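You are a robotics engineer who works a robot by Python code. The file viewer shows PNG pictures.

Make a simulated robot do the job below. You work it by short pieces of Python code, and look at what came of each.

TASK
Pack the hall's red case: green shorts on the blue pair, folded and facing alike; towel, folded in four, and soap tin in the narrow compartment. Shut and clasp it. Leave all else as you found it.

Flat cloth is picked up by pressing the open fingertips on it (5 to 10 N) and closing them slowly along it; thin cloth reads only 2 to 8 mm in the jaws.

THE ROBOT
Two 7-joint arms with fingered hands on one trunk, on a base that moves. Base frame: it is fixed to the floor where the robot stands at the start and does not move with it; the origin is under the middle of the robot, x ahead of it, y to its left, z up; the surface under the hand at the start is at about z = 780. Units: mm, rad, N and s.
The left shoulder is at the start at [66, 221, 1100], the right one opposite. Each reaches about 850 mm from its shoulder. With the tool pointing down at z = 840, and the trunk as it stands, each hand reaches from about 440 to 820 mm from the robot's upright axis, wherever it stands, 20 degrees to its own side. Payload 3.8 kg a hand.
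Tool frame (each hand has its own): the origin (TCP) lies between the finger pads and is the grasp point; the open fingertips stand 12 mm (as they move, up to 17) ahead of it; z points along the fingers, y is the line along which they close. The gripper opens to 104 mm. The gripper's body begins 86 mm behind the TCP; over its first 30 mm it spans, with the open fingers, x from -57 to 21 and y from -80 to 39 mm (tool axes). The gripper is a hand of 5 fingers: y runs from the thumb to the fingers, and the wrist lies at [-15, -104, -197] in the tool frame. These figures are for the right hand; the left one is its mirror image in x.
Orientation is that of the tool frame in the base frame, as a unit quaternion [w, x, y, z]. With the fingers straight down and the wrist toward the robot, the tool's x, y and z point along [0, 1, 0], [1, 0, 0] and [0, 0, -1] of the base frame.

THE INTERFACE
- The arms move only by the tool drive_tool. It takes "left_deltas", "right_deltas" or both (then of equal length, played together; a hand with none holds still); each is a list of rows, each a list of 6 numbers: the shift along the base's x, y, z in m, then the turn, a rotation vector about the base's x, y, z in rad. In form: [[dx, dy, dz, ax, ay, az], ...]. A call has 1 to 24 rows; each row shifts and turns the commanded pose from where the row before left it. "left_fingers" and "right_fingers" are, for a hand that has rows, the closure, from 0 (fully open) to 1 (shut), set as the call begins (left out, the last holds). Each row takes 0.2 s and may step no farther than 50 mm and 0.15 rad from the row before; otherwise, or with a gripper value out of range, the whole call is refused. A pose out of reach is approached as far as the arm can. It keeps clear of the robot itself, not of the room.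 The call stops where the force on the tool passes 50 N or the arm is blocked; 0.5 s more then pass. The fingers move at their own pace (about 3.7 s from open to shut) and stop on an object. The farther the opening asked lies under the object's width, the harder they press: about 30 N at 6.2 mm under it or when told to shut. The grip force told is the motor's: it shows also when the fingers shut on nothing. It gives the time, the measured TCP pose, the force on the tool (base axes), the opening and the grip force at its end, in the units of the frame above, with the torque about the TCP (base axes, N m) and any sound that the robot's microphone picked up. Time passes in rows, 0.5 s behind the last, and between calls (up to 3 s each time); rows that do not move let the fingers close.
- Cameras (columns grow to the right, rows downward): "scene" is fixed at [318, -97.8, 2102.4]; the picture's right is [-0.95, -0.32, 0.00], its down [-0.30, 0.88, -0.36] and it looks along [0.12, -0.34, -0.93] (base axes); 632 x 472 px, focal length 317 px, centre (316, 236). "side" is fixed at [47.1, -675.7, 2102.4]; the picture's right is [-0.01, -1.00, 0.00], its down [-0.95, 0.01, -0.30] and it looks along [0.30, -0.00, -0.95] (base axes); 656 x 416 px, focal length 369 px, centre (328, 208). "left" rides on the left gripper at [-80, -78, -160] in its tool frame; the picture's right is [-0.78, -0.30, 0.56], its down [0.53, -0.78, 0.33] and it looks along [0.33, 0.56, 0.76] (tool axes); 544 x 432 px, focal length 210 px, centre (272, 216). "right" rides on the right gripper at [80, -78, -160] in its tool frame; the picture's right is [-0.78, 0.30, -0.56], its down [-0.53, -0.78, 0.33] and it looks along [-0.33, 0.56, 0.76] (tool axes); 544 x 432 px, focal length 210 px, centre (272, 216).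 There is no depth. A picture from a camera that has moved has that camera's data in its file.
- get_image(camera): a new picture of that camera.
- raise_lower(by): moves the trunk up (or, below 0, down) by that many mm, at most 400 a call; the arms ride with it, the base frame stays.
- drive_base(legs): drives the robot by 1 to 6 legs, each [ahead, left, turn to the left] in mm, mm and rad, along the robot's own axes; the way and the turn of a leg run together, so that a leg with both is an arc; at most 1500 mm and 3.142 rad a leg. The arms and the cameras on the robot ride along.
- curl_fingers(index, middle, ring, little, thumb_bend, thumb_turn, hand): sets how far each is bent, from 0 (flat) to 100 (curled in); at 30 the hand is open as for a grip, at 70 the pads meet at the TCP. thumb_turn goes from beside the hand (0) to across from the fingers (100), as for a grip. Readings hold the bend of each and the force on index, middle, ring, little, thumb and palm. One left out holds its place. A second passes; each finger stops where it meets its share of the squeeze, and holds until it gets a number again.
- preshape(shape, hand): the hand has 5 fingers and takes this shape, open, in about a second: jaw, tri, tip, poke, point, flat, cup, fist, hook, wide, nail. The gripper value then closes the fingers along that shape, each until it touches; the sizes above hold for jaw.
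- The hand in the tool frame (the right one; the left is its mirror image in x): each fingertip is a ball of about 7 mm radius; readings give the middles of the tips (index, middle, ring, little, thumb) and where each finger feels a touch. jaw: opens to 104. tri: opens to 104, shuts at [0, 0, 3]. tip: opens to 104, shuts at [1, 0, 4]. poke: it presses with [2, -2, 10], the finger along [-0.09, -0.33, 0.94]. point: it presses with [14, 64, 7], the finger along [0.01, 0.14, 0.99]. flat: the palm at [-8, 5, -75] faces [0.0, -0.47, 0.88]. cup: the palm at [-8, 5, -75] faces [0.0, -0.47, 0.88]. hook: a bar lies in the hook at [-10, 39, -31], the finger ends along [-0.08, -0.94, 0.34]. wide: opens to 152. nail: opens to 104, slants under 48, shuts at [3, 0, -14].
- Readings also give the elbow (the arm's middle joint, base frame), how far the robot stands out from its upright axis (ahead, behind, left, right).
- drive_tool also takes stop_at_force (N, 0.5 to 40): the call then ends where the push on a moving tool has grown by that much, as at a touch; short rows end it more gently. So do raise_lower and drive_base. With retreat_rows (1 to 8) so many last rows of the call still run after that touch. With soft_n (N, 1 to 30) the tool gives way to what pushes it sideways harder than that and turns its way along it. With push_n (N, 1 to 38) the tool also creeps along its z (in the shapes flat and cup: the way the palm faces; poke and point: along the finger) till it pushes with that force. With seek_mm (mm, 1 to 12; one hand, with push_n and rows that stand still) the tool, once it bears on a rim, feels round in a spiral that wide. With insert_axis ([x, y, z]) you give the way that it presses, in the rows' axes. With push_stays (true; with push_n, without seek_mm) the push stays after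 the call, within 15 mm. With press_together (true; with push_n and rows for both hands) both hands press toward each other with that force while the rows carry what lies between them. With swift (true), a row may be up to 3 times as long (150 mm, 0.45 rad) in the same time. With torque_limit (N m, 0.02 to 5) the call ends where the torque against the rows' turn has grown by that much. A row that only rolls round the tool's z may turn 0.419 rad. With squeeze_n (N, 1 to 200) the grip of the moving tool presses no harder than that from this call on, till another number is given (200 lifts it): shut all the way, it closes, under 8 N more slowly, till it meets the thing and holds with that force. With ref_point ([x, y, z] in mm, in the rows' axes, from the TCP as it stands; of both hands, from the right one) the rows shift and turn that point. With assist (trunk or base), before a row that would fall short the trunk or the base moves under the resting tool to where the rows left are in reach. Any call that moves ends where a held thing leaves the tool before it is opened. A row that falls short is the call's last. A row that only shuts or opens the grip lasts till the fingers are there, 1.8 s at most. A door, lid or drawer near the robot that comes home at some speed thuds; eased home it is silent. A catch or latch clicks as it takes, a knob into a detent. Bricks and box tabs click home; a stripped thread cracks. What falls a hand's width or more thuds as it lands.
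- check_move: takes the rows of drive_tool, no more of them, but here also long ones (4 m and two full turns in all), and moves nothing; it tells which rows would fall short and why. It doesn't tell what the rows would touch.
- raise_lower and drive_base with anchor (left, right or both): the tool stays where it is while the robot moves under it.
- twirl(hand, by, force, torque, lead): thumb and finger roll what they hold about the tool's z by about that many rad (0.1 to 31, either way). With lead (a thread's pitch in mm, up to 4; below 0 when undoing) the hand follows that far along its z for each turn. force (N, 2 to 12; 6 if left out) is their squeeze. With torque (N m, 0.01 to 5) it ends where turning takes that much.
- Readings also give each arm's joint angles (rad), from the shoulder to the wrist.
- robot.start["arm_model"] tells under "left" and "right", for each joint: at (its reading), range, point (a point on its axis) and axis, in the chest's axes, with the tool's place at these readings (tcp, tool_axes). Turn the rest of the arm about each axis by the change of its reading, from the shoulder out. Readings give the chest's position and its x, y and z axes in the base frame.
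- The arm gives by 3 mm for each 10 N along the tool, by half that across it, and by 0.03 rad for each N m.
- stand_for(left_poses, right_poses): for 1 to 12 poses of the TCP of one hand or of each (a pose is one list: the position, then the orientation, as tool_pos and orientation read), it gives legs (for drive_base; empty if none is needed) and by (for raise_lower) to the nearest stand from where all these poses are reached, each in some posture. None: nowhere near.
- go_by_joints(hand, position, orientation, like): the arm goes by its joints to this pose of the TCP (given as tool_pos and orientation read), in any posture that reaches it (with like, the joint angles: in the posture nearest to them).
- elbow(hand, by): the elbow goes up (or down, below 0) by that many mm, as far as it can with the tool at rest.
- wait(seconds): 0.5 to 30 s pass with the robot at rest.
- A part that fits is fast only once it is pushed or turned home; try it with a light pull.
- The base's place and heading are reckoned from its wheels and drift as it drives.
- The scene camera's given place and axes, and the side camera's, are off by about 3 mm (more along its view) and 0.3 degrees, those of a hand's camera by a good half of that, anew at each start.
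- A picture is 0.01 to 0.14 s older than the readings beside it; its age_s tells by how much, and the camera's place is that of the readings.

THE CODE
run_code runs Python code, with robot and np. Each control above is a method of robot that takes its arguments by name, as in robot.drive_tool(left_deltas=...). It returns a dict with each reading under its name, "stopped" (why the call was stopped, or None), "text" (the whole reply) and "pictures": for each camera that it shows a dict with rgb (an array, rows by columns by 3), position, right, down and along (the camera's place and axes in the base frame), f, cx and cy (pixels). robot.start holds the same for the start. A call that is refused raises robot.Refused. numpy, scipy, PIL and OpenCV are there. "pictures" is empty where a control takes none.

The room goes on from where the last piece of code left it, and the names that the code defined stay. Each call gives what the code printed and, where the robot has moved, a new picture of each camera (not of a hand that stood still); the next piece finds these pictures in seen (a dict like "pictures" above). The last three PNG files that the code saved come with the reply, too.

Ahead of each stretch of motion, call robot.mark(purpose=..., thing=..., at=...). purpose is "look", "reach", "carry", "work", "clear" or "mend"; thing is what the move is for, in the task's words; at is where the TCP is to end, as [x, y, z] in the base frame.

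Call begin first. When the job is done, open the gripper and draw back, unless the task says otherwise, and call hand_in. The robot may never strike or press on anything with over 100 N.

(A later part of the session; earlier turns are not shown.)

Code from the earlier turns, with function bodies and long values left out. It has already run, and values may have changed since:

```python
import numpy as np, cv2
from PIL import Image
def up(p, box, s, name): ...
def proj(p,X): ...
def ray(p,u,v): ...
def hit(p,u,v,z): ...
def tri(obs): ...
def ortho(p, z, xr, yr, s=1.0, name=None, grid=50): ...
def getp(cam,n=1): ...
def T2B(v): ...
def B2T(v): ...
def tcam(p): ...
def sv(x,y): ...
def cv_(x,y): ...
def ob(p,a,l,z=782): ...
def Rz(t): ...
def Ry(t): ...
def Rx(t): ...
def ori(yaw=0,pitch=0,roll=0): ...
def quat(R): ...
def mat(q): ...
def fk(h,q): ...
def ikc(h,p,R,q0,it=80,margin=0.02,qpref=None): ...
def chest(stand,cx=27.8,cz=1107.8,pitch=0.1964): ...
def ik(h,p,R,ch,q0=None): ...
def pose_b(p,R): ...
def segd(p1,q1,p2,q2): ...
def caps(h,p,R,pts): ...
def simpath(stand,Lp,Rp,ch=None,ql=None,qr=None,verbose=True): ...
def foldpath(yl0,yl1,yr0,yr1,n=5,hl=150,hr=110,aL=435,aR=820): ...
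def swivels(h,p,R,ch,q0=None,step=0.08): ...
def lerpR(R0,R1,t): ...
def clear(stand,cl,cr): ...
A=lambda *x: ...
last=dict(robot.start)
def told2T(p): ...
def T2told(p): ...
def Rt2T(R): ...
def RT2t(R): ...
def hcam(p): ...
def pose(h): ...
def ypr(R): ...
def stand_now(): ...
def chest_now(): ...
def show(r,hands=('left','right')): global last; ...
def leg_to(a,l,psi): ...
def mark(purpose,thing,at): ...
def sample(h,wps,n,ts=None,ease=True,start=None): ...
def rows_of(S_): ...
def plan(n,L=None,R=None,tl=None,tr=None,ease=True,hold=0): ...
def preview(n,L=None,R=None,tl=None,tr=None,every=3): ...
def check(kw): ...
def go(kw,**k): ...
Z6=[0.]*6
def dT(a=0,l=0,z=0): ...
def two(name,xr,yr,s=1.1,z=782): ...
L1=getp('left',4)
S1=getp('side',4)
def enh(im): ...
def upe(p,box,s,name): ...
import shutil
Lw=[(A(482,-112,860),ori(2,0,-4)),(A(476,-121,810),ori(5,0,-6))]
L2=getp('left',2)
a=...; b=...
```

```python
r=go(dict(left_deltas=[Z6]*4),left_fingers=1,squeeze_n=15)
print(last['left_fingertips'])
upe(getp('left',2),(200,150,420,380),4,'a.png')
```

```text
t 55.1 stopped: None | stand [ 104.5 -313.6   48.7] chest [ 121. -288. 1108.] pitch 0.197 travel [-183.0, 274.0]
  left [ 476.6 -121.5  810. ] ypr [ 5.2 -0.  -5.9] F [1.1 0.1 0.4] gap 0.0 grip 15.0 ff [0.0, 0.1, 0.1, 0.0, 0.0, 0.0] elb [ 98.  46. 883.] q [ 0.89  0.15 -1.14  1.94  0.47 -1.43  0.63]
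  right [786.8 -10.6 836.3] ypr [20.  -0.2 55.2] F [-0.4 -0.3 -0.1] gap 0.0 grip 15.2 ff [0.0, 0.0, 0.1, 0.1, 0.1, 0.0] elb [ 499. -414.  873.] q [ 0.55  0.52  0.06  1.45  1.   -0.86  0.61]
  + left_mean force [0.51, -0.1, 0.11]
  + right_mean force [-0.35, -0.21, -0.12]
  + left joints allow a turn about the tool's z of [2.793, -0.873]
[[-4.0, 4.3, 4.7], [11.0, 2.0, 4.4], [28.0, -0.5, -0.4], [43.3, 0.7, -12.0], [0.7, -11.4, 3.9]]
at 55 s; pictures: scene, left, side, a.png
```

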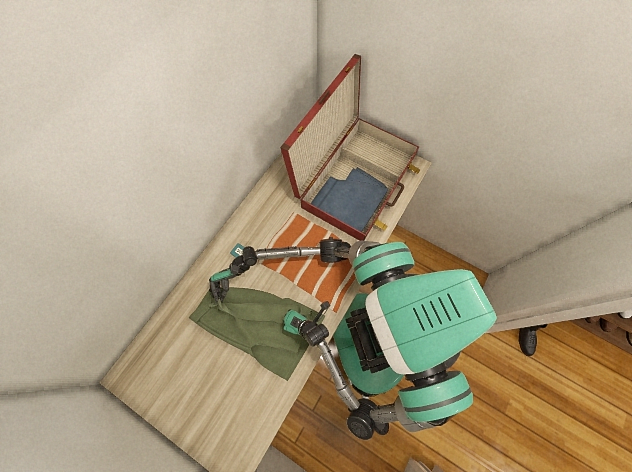

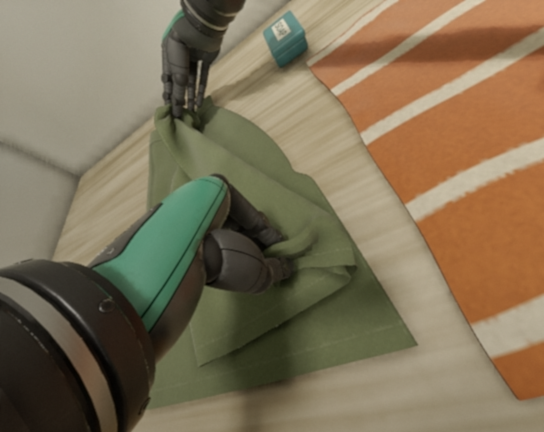

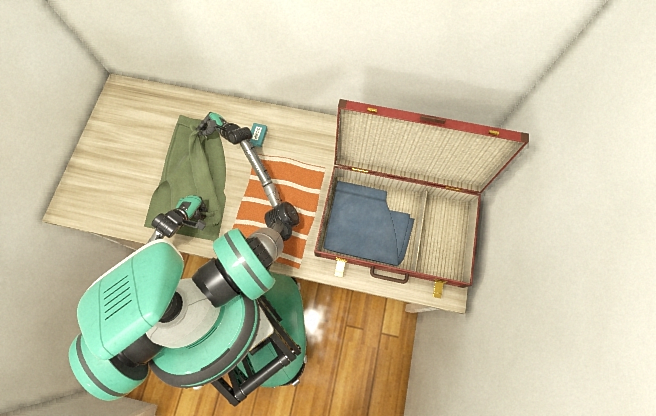

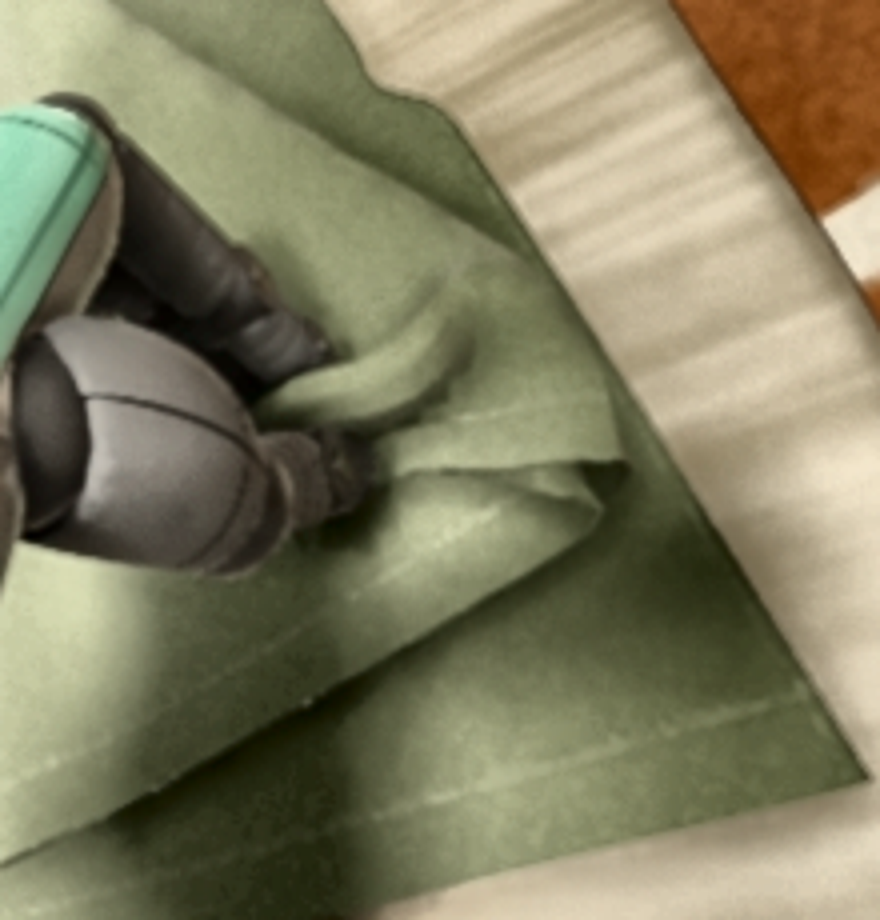

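```python
Lw=[(A(478,-45,935),ori(3,0,5)),(A(478,135,1022),ori(0,0,15))]
Rw=[(A(786,40,885),ori(17,0,47)),(A(786,112,918),ori(14,0,38))]
mark('mend','green shorts',Lw[-1][0])
r=go(plan(14,Lw,Rw,tl=[.5,1],tr=[.5,1]))
two('a.png',(300,1000),(-300,300),1.3)
```

```text
t 59.0 stopped: None | stand [ 104.5 -313.6   48.7] chest [ 121. -288. 1107.] pitch 0.197 travel [-183.0, 274.0]
  left [ 477.2  134.4 1021.2] ypr [-0.1  0.4 15.3] F [ 0.5 -0.2 -0.5] gap 0.0 grip 15.6 ff [0.0, 0.0, 0.0, 0.0, 0.1, 0.0] elb [ 100.  147. 1034.] q [ 1.46  0.35 -0.86  1.68  0.92 -1.58  0.07]
  right [786.  112.3 917.7] ypr [14.4  0.1 38. ] F [-0.3 -0.1 -0.3] gap 0.0 grip 15.3 ff [0.0, 0.0, 0.1, 0.0, 0.0, 0.0] elb [ 537. -292.  946.] q [ 1.08  0.36 -0.28  1.22  0.45 -1.13  0.96]
  + left joints allow a turn about the tool's z of [1.571, -2.618]
  + right joints allow a turn about the tool's z of [1.047, -1.396]
at 59 s; pictures: scene, right, left, side, a.png
```

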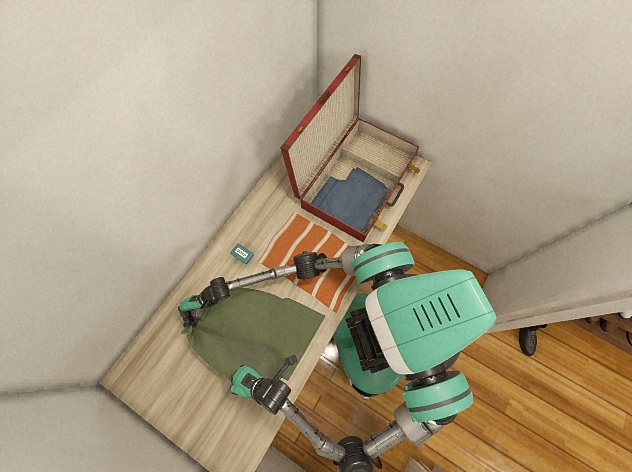

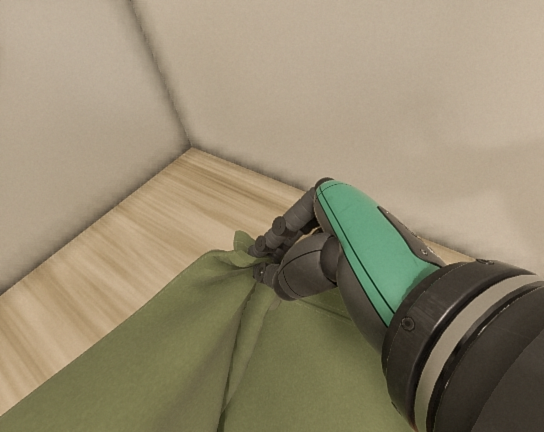

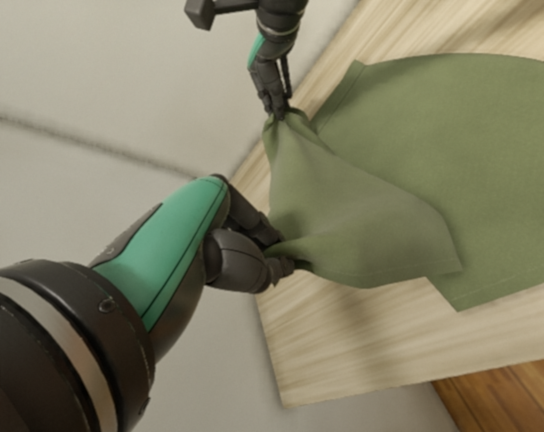

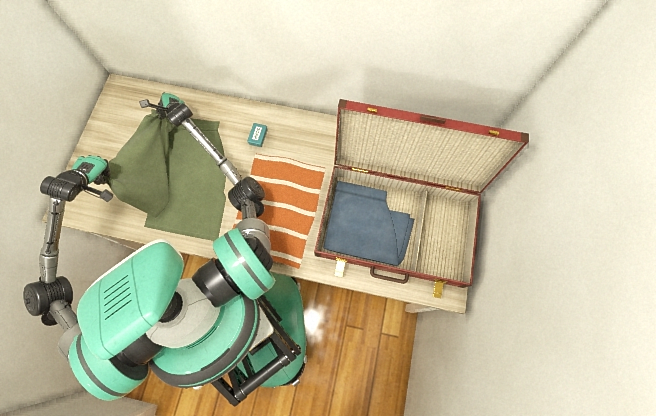

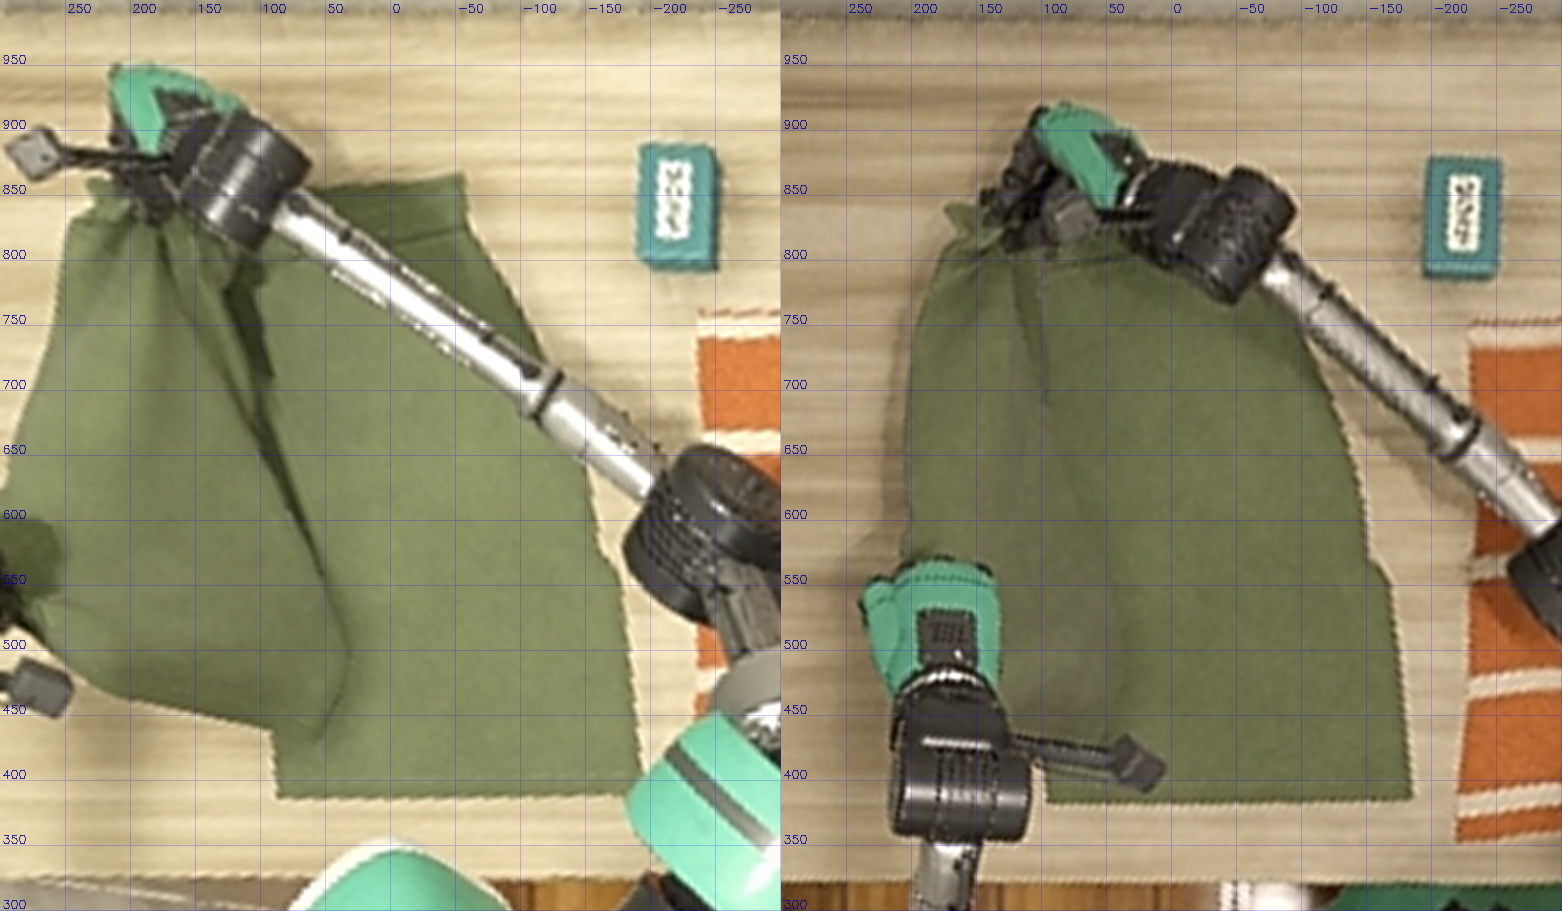

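```python
L2=getp('left',3); S1=getp('side',3)
upe(L2,(240,60,544,330),4,'a.png')
print(tri([(hcam(L2),463,272),ob(S1,428,57)]), tri([(hcam(L2),457,311),ob(S1,386,87)]), tri([(hcam(L2),441,213),ob(S1,505,32)]))
upe(getp('right',3),(100,200,400,432),4,'b.png')
```

```text
(array([423.8,  50.1, 795.8]), array([1.9, 1.9])) (array([386. ,  86.4, 783.1]), array([0.1, 0.1])) (array([498.6,  23.5, 797.6]), array([2.7, 2.7]))
at 60 s; pictures: a.png, b.png
```

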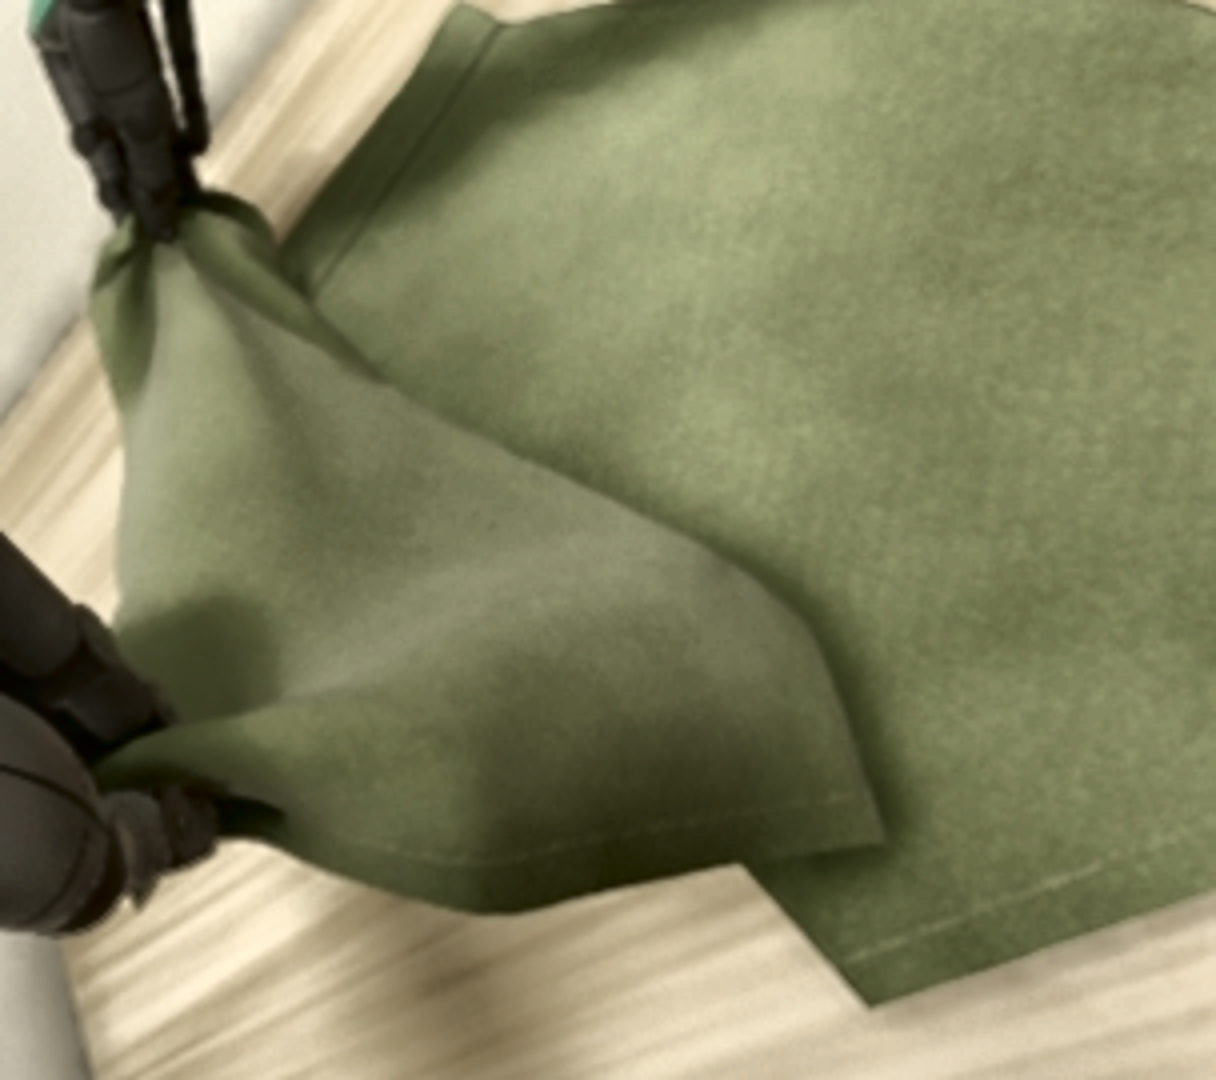

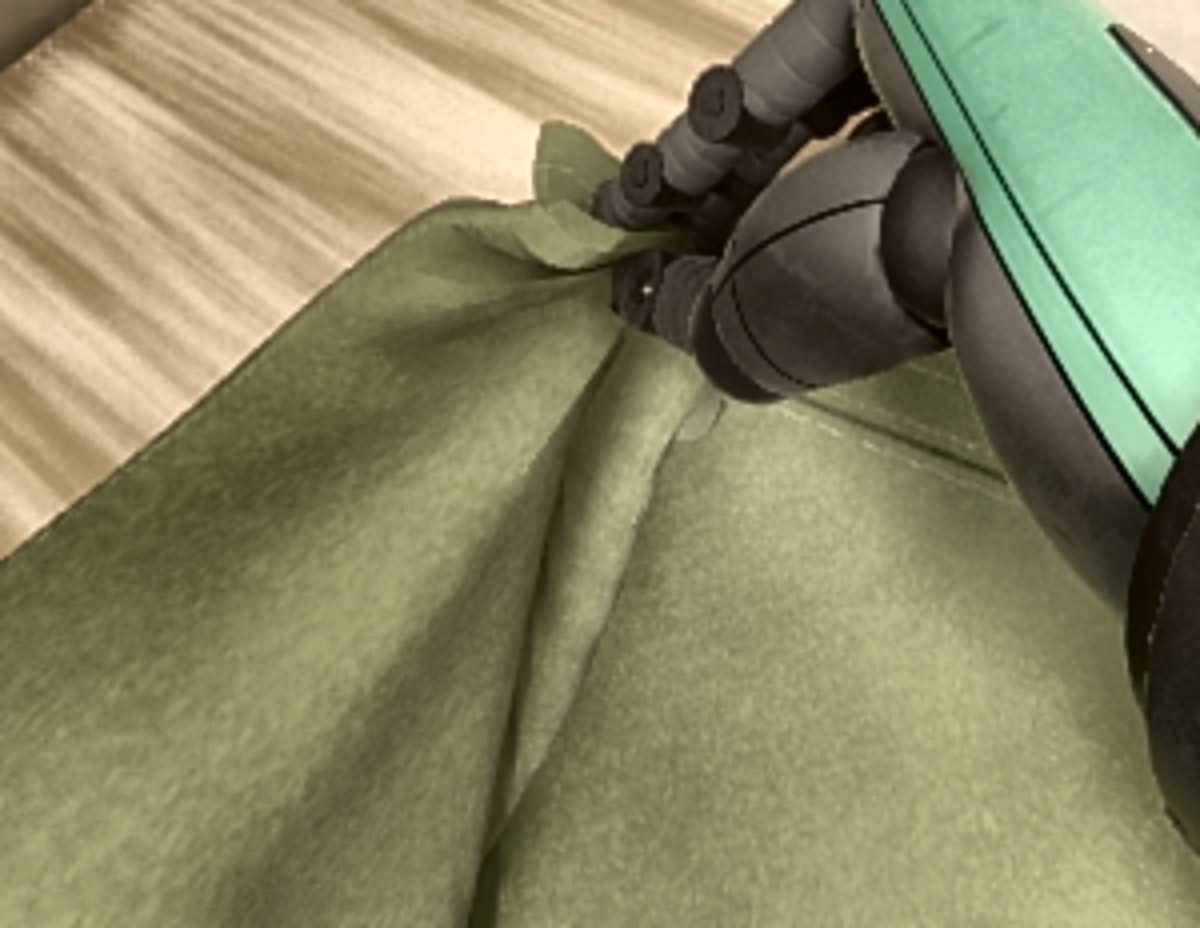

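```python
Lw=[(A(492,165,1070),ori(0,0,22))]
Rw=[(A(783,124,925),ori(14,0,38))]
mark('mend','green shorts',Lw[-1][0])
r=go(plan(5,Lw,Rw))
two('a.png',(300,1000),(-300,400),1.1)
L2=getp('left',3); upe(L2,(240,60,544,330),4,'b.png')
```

```text
t 61.9 stopped: None | stand [ 104.5 -313.6   48.7] chest [ 121. -288. 1107.] pitch 0.197 travel [-183.0, 274.0]
  left [ 492.   165.4 1069.8] ypr [-0.1 -0.1 21.6] F [ 0.6 -0.6 -1. ] gap 0.0 grip 14.8 ff [0.0, 0.0, 0.0, 0.0, 0.0, 0.0] elb [ 120.  144. 1071.] q [ 1.6   0.3  -0.87  1.53  0.9  -1.6  -0.04]
  right [782.6 123.1 924. ] ypr [13.9  0.1 38. ] F [-0.5  0.2  0.1] gap 0.0 grip 15.5 ff [0.0, 0.0, 0.1, 0.1, 0.1, 0.1] elb [ 536. -282.  952.] q [ 1.11  0.33 -0.3   1.19  0.42 -1.13  0.99]
  + left joints allow a turn about the tool's z of [1.396, -2.443]
  + right joints allow a turn about the tool's z of [1.047, -1.396]
at 63 s; pictures: scene, right, left, side, a.png, b.png
```

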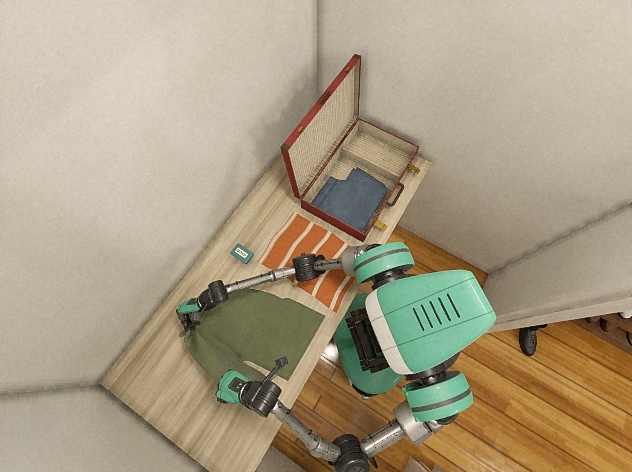

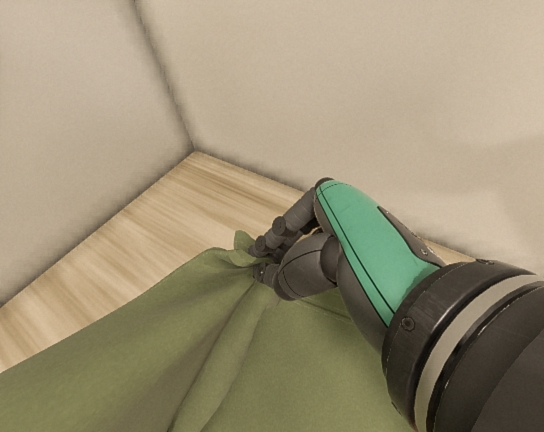

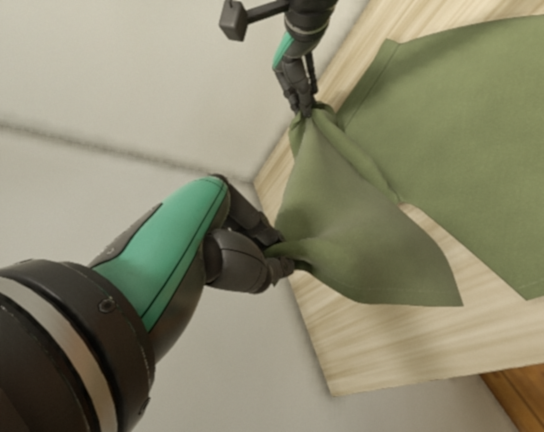

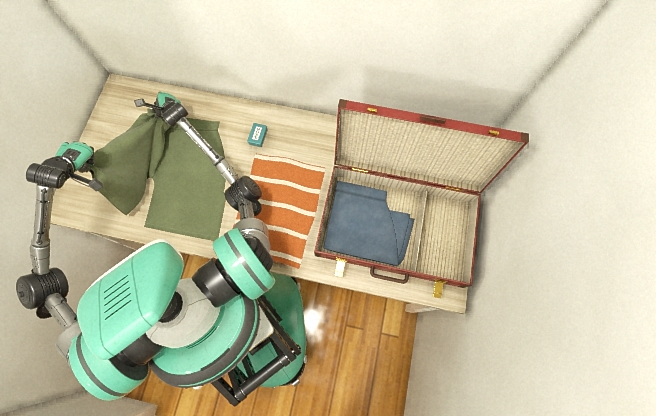

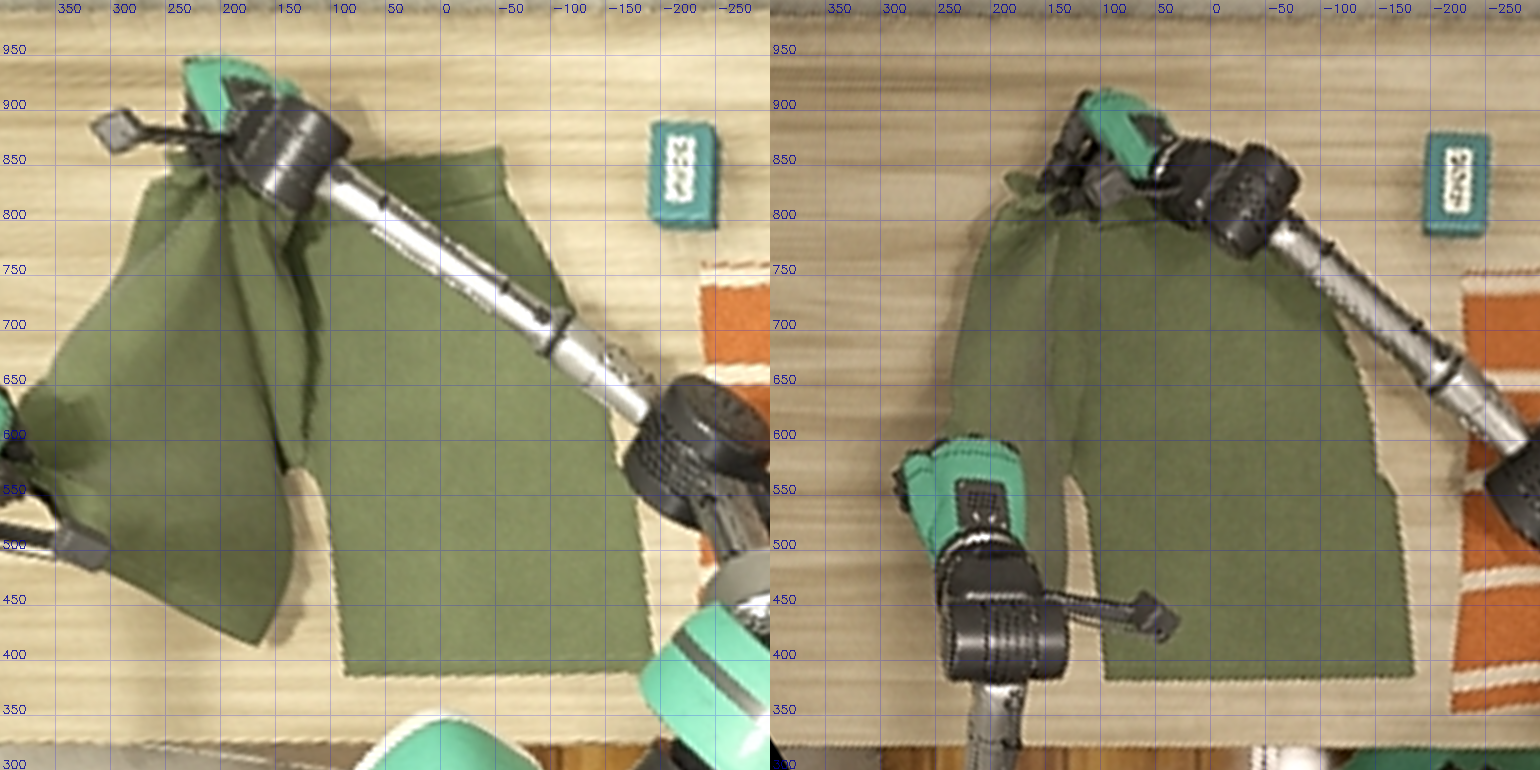

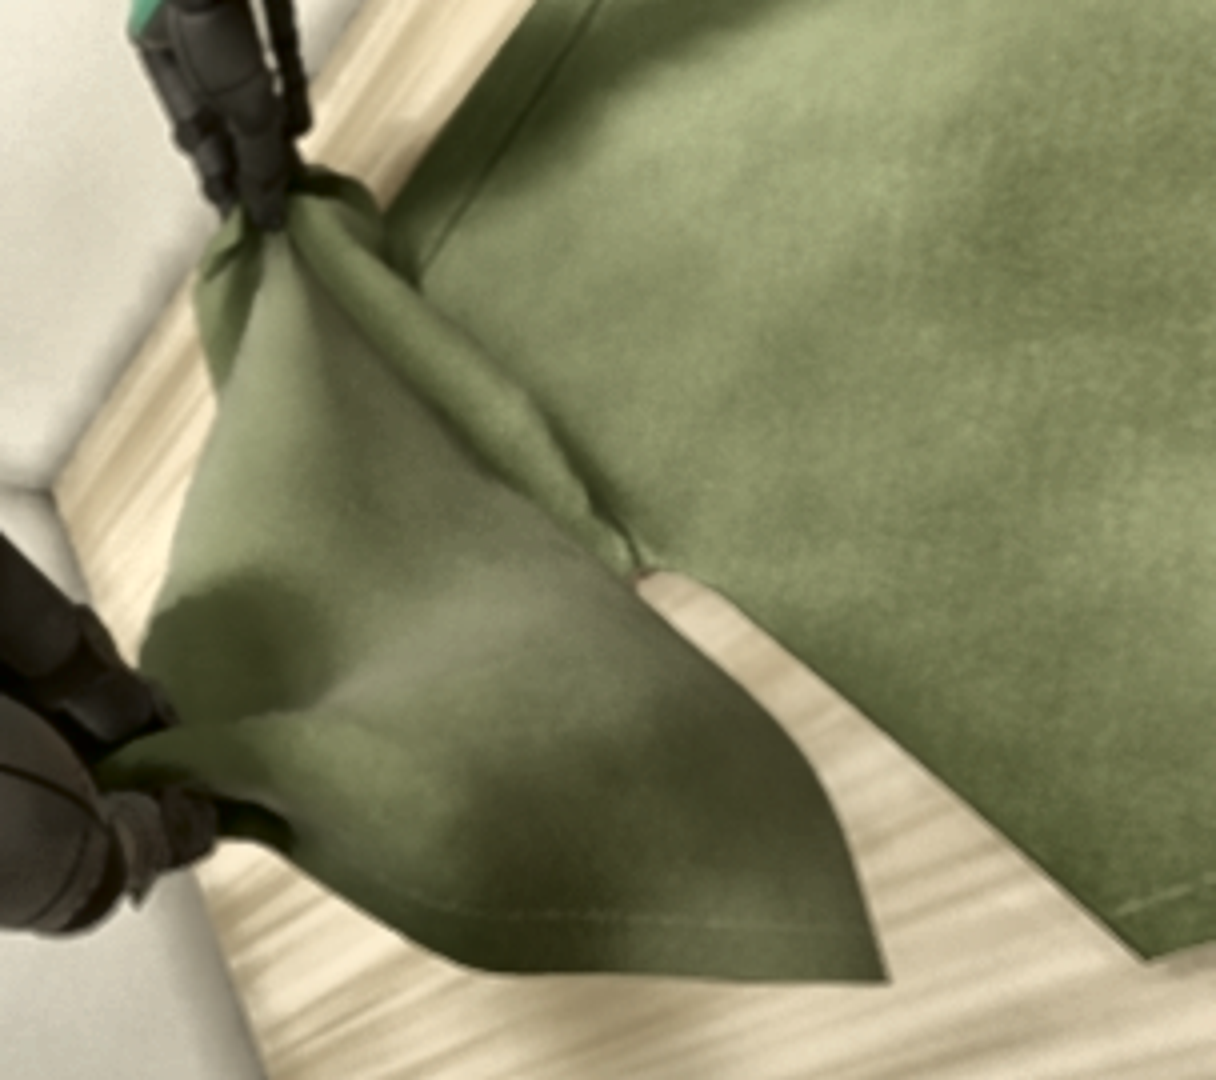

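```python
print(tri([(hcam(L2),462,305.5),ob(getp('side',1),413,167)]))
Lw=[(A(484,100,1045),ori(0,0,24)),(A(478,20,950),ori(-4,0,28)),(A(474,-85,832),ori(-10,0,36))]
Rw=[(A(785,100,915),ori(15,0,42)),(A(786,50,885),ori(17,0,50)),(A(787,0,840),ori(20,0,58))]
preview(15,Lw,Rw,tl=[.25,.6,1],tr=[.25,.6,1],every=15)
mark('work','green shorts',Lw[-1][0])
r=go(plan(15,Lw,Rw,tl=[.25,.6,1],tr=[.25,.6,1]))
two('a.png',(300,1000),(-300,300),1.3)
L2=getp('left',3); upe(L2,(170,130,470,432),3,'b.png')
```

```text
(array([403.4, 132.1, 838.8]), array([0.3, 0.3]))
[474. -85. 832.] [787.  -0. 840.] err 0 0 elb [143.  79. 949.] [ 504. -414.  877.] {'arms': (123, 'cam', 'upper'), 'wallL': (332, 'elbow'), 'wallR': (622, 'elbow'), 'table': (25, 'elbow'), 'torso': (88, 'wrist')} 
     [ 1.22  0.12 -1.51  1.99  0.21 -1.6   0.45] [ 0.57  0.54  0.01  1.42  1.06 -0.8   0.61]
t 67.9 stopped: None | stand [ 104.5 -313.6   48.7] chest [ 121. -288. 1108.] pitch 0.196 travel [-183.0, 274.0]
  left [473.6 -85.4 832.6] ypr [-9.8  0.1 36. ] F [ 0.4 -0.1  0.1] gap 0.0 grip 14.4 ff [0.0, 0.0, 0.0, 0.0, 0.1, 0.1] elb [146.  82. 958.] q [ 1.26  0.12 -1.54  1.99  0.23 -1.6   0.49]
  right [786.9   0.1 840.4] ypr [19.9 -0.1 57.8] F [-0.2 -0.  -0.2] gap 0.0 grip 14.7 ff [0.1, 0.0, 0.0, 0.0, 0.0, 0.1] elb [ 498. -405.  873.] q [ 0.57  0.49  0.06  1.42  1.03 -0.84  0.59]
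  + left joints allow a turn about the tool's z of [2.269, -1.222]
  + right joints allow a turn about the tool's z of [1.92, -1.222]
at 68 s; pictures: scene, right, left, side, a.png, b.png
```

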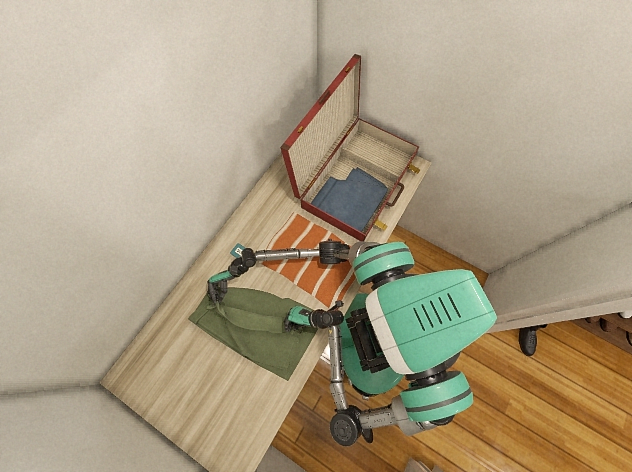

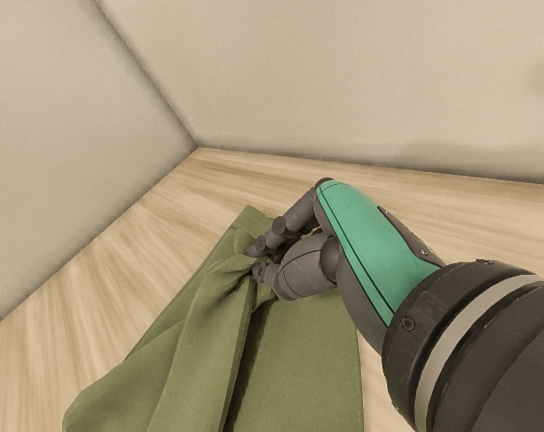

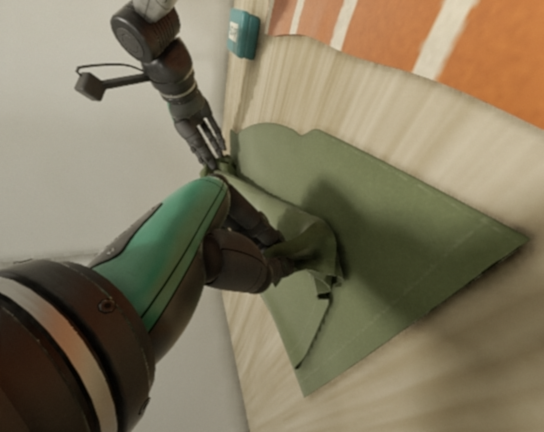

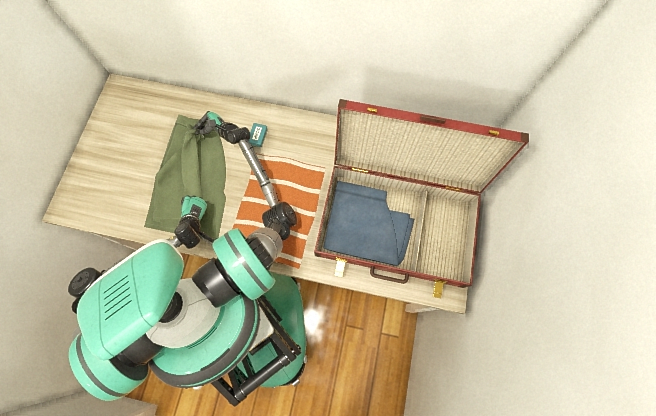

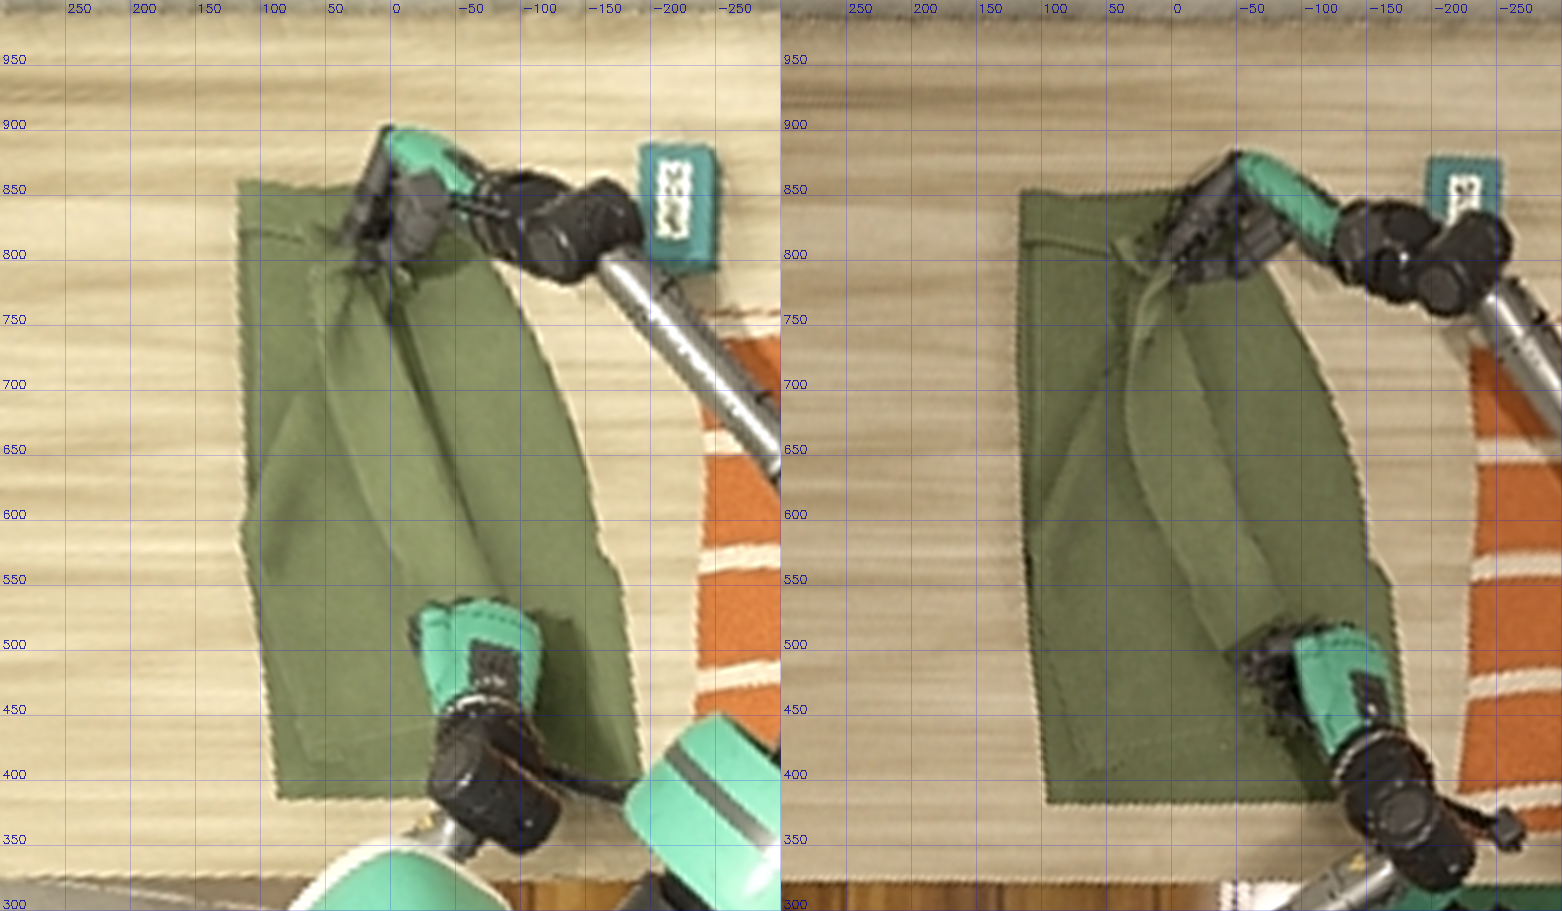

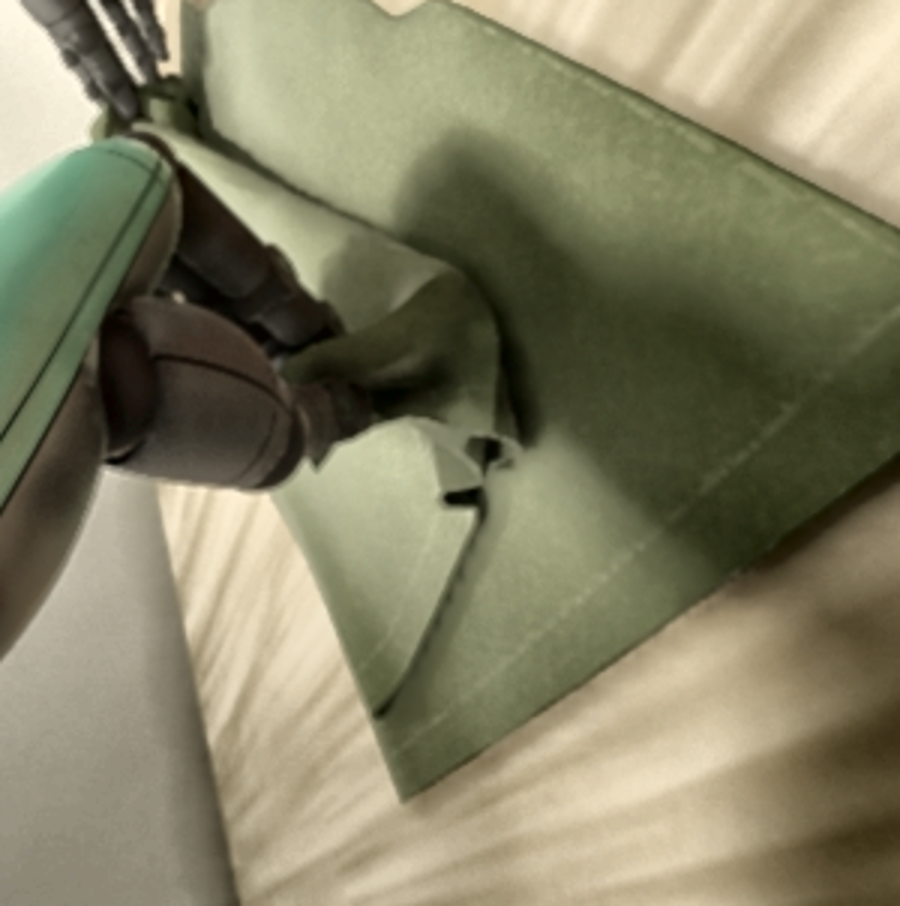

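```python
mark('clear','green shorts',[520,30,930])
r=go(plan(12,[(A(468,-92,832),ori(-10,0,36)),(A(472,-95,885),ori(-15,0,28)),(A(520,30,935),ori(-35,0,5))],None,tl=[.4,.68,1]),left_fingers=0.35)
two('a.png',(300,1000),(-300,300),1.3)
L2=getp('left',3); R2=getp('right',3); upe(R2,(40,180,380,432),3,'b.png'); upe(L2,(200,0,544,432),2,'c.png')
```

```text
t 70.8 stopped: None | stand [ 104.5 -313.6   48.7] chest [ 121. -288. 1107.] pitch 0.197 travel [-183.0, 274.0]
  left [520.   31.  935.6] ypr [-35.1  -0.1   4.9] F [ 0.2 -0.4  0.3] gap 67.7 grip 0.0 ff [0.0, 0.1, 0.1, 0.0, 0.0, 0.0] elb [ 132.  120. 1005.] q [ 1.38  0.22 -0.96  1.49  1.29 -1.39 -0.43]
  right [787.    0.1 840.4] ypr [19.9 -0.1 57.8] F [0.1 0.2 0.1] gap 0.0 grip 15.4 ff [0.1, 0.1, 0.0, 0.0, 0.0, 0.0] elb [ 498. -405.  872.] q [ 0.57  0.5   0.06  1.43  1.02 -0.84  0.59]
  + left joints allow a turn about the tool's z of [1.222, -2.967]
at 71 s; pictures: scene, left, side, a.png, b.png, c.png
```

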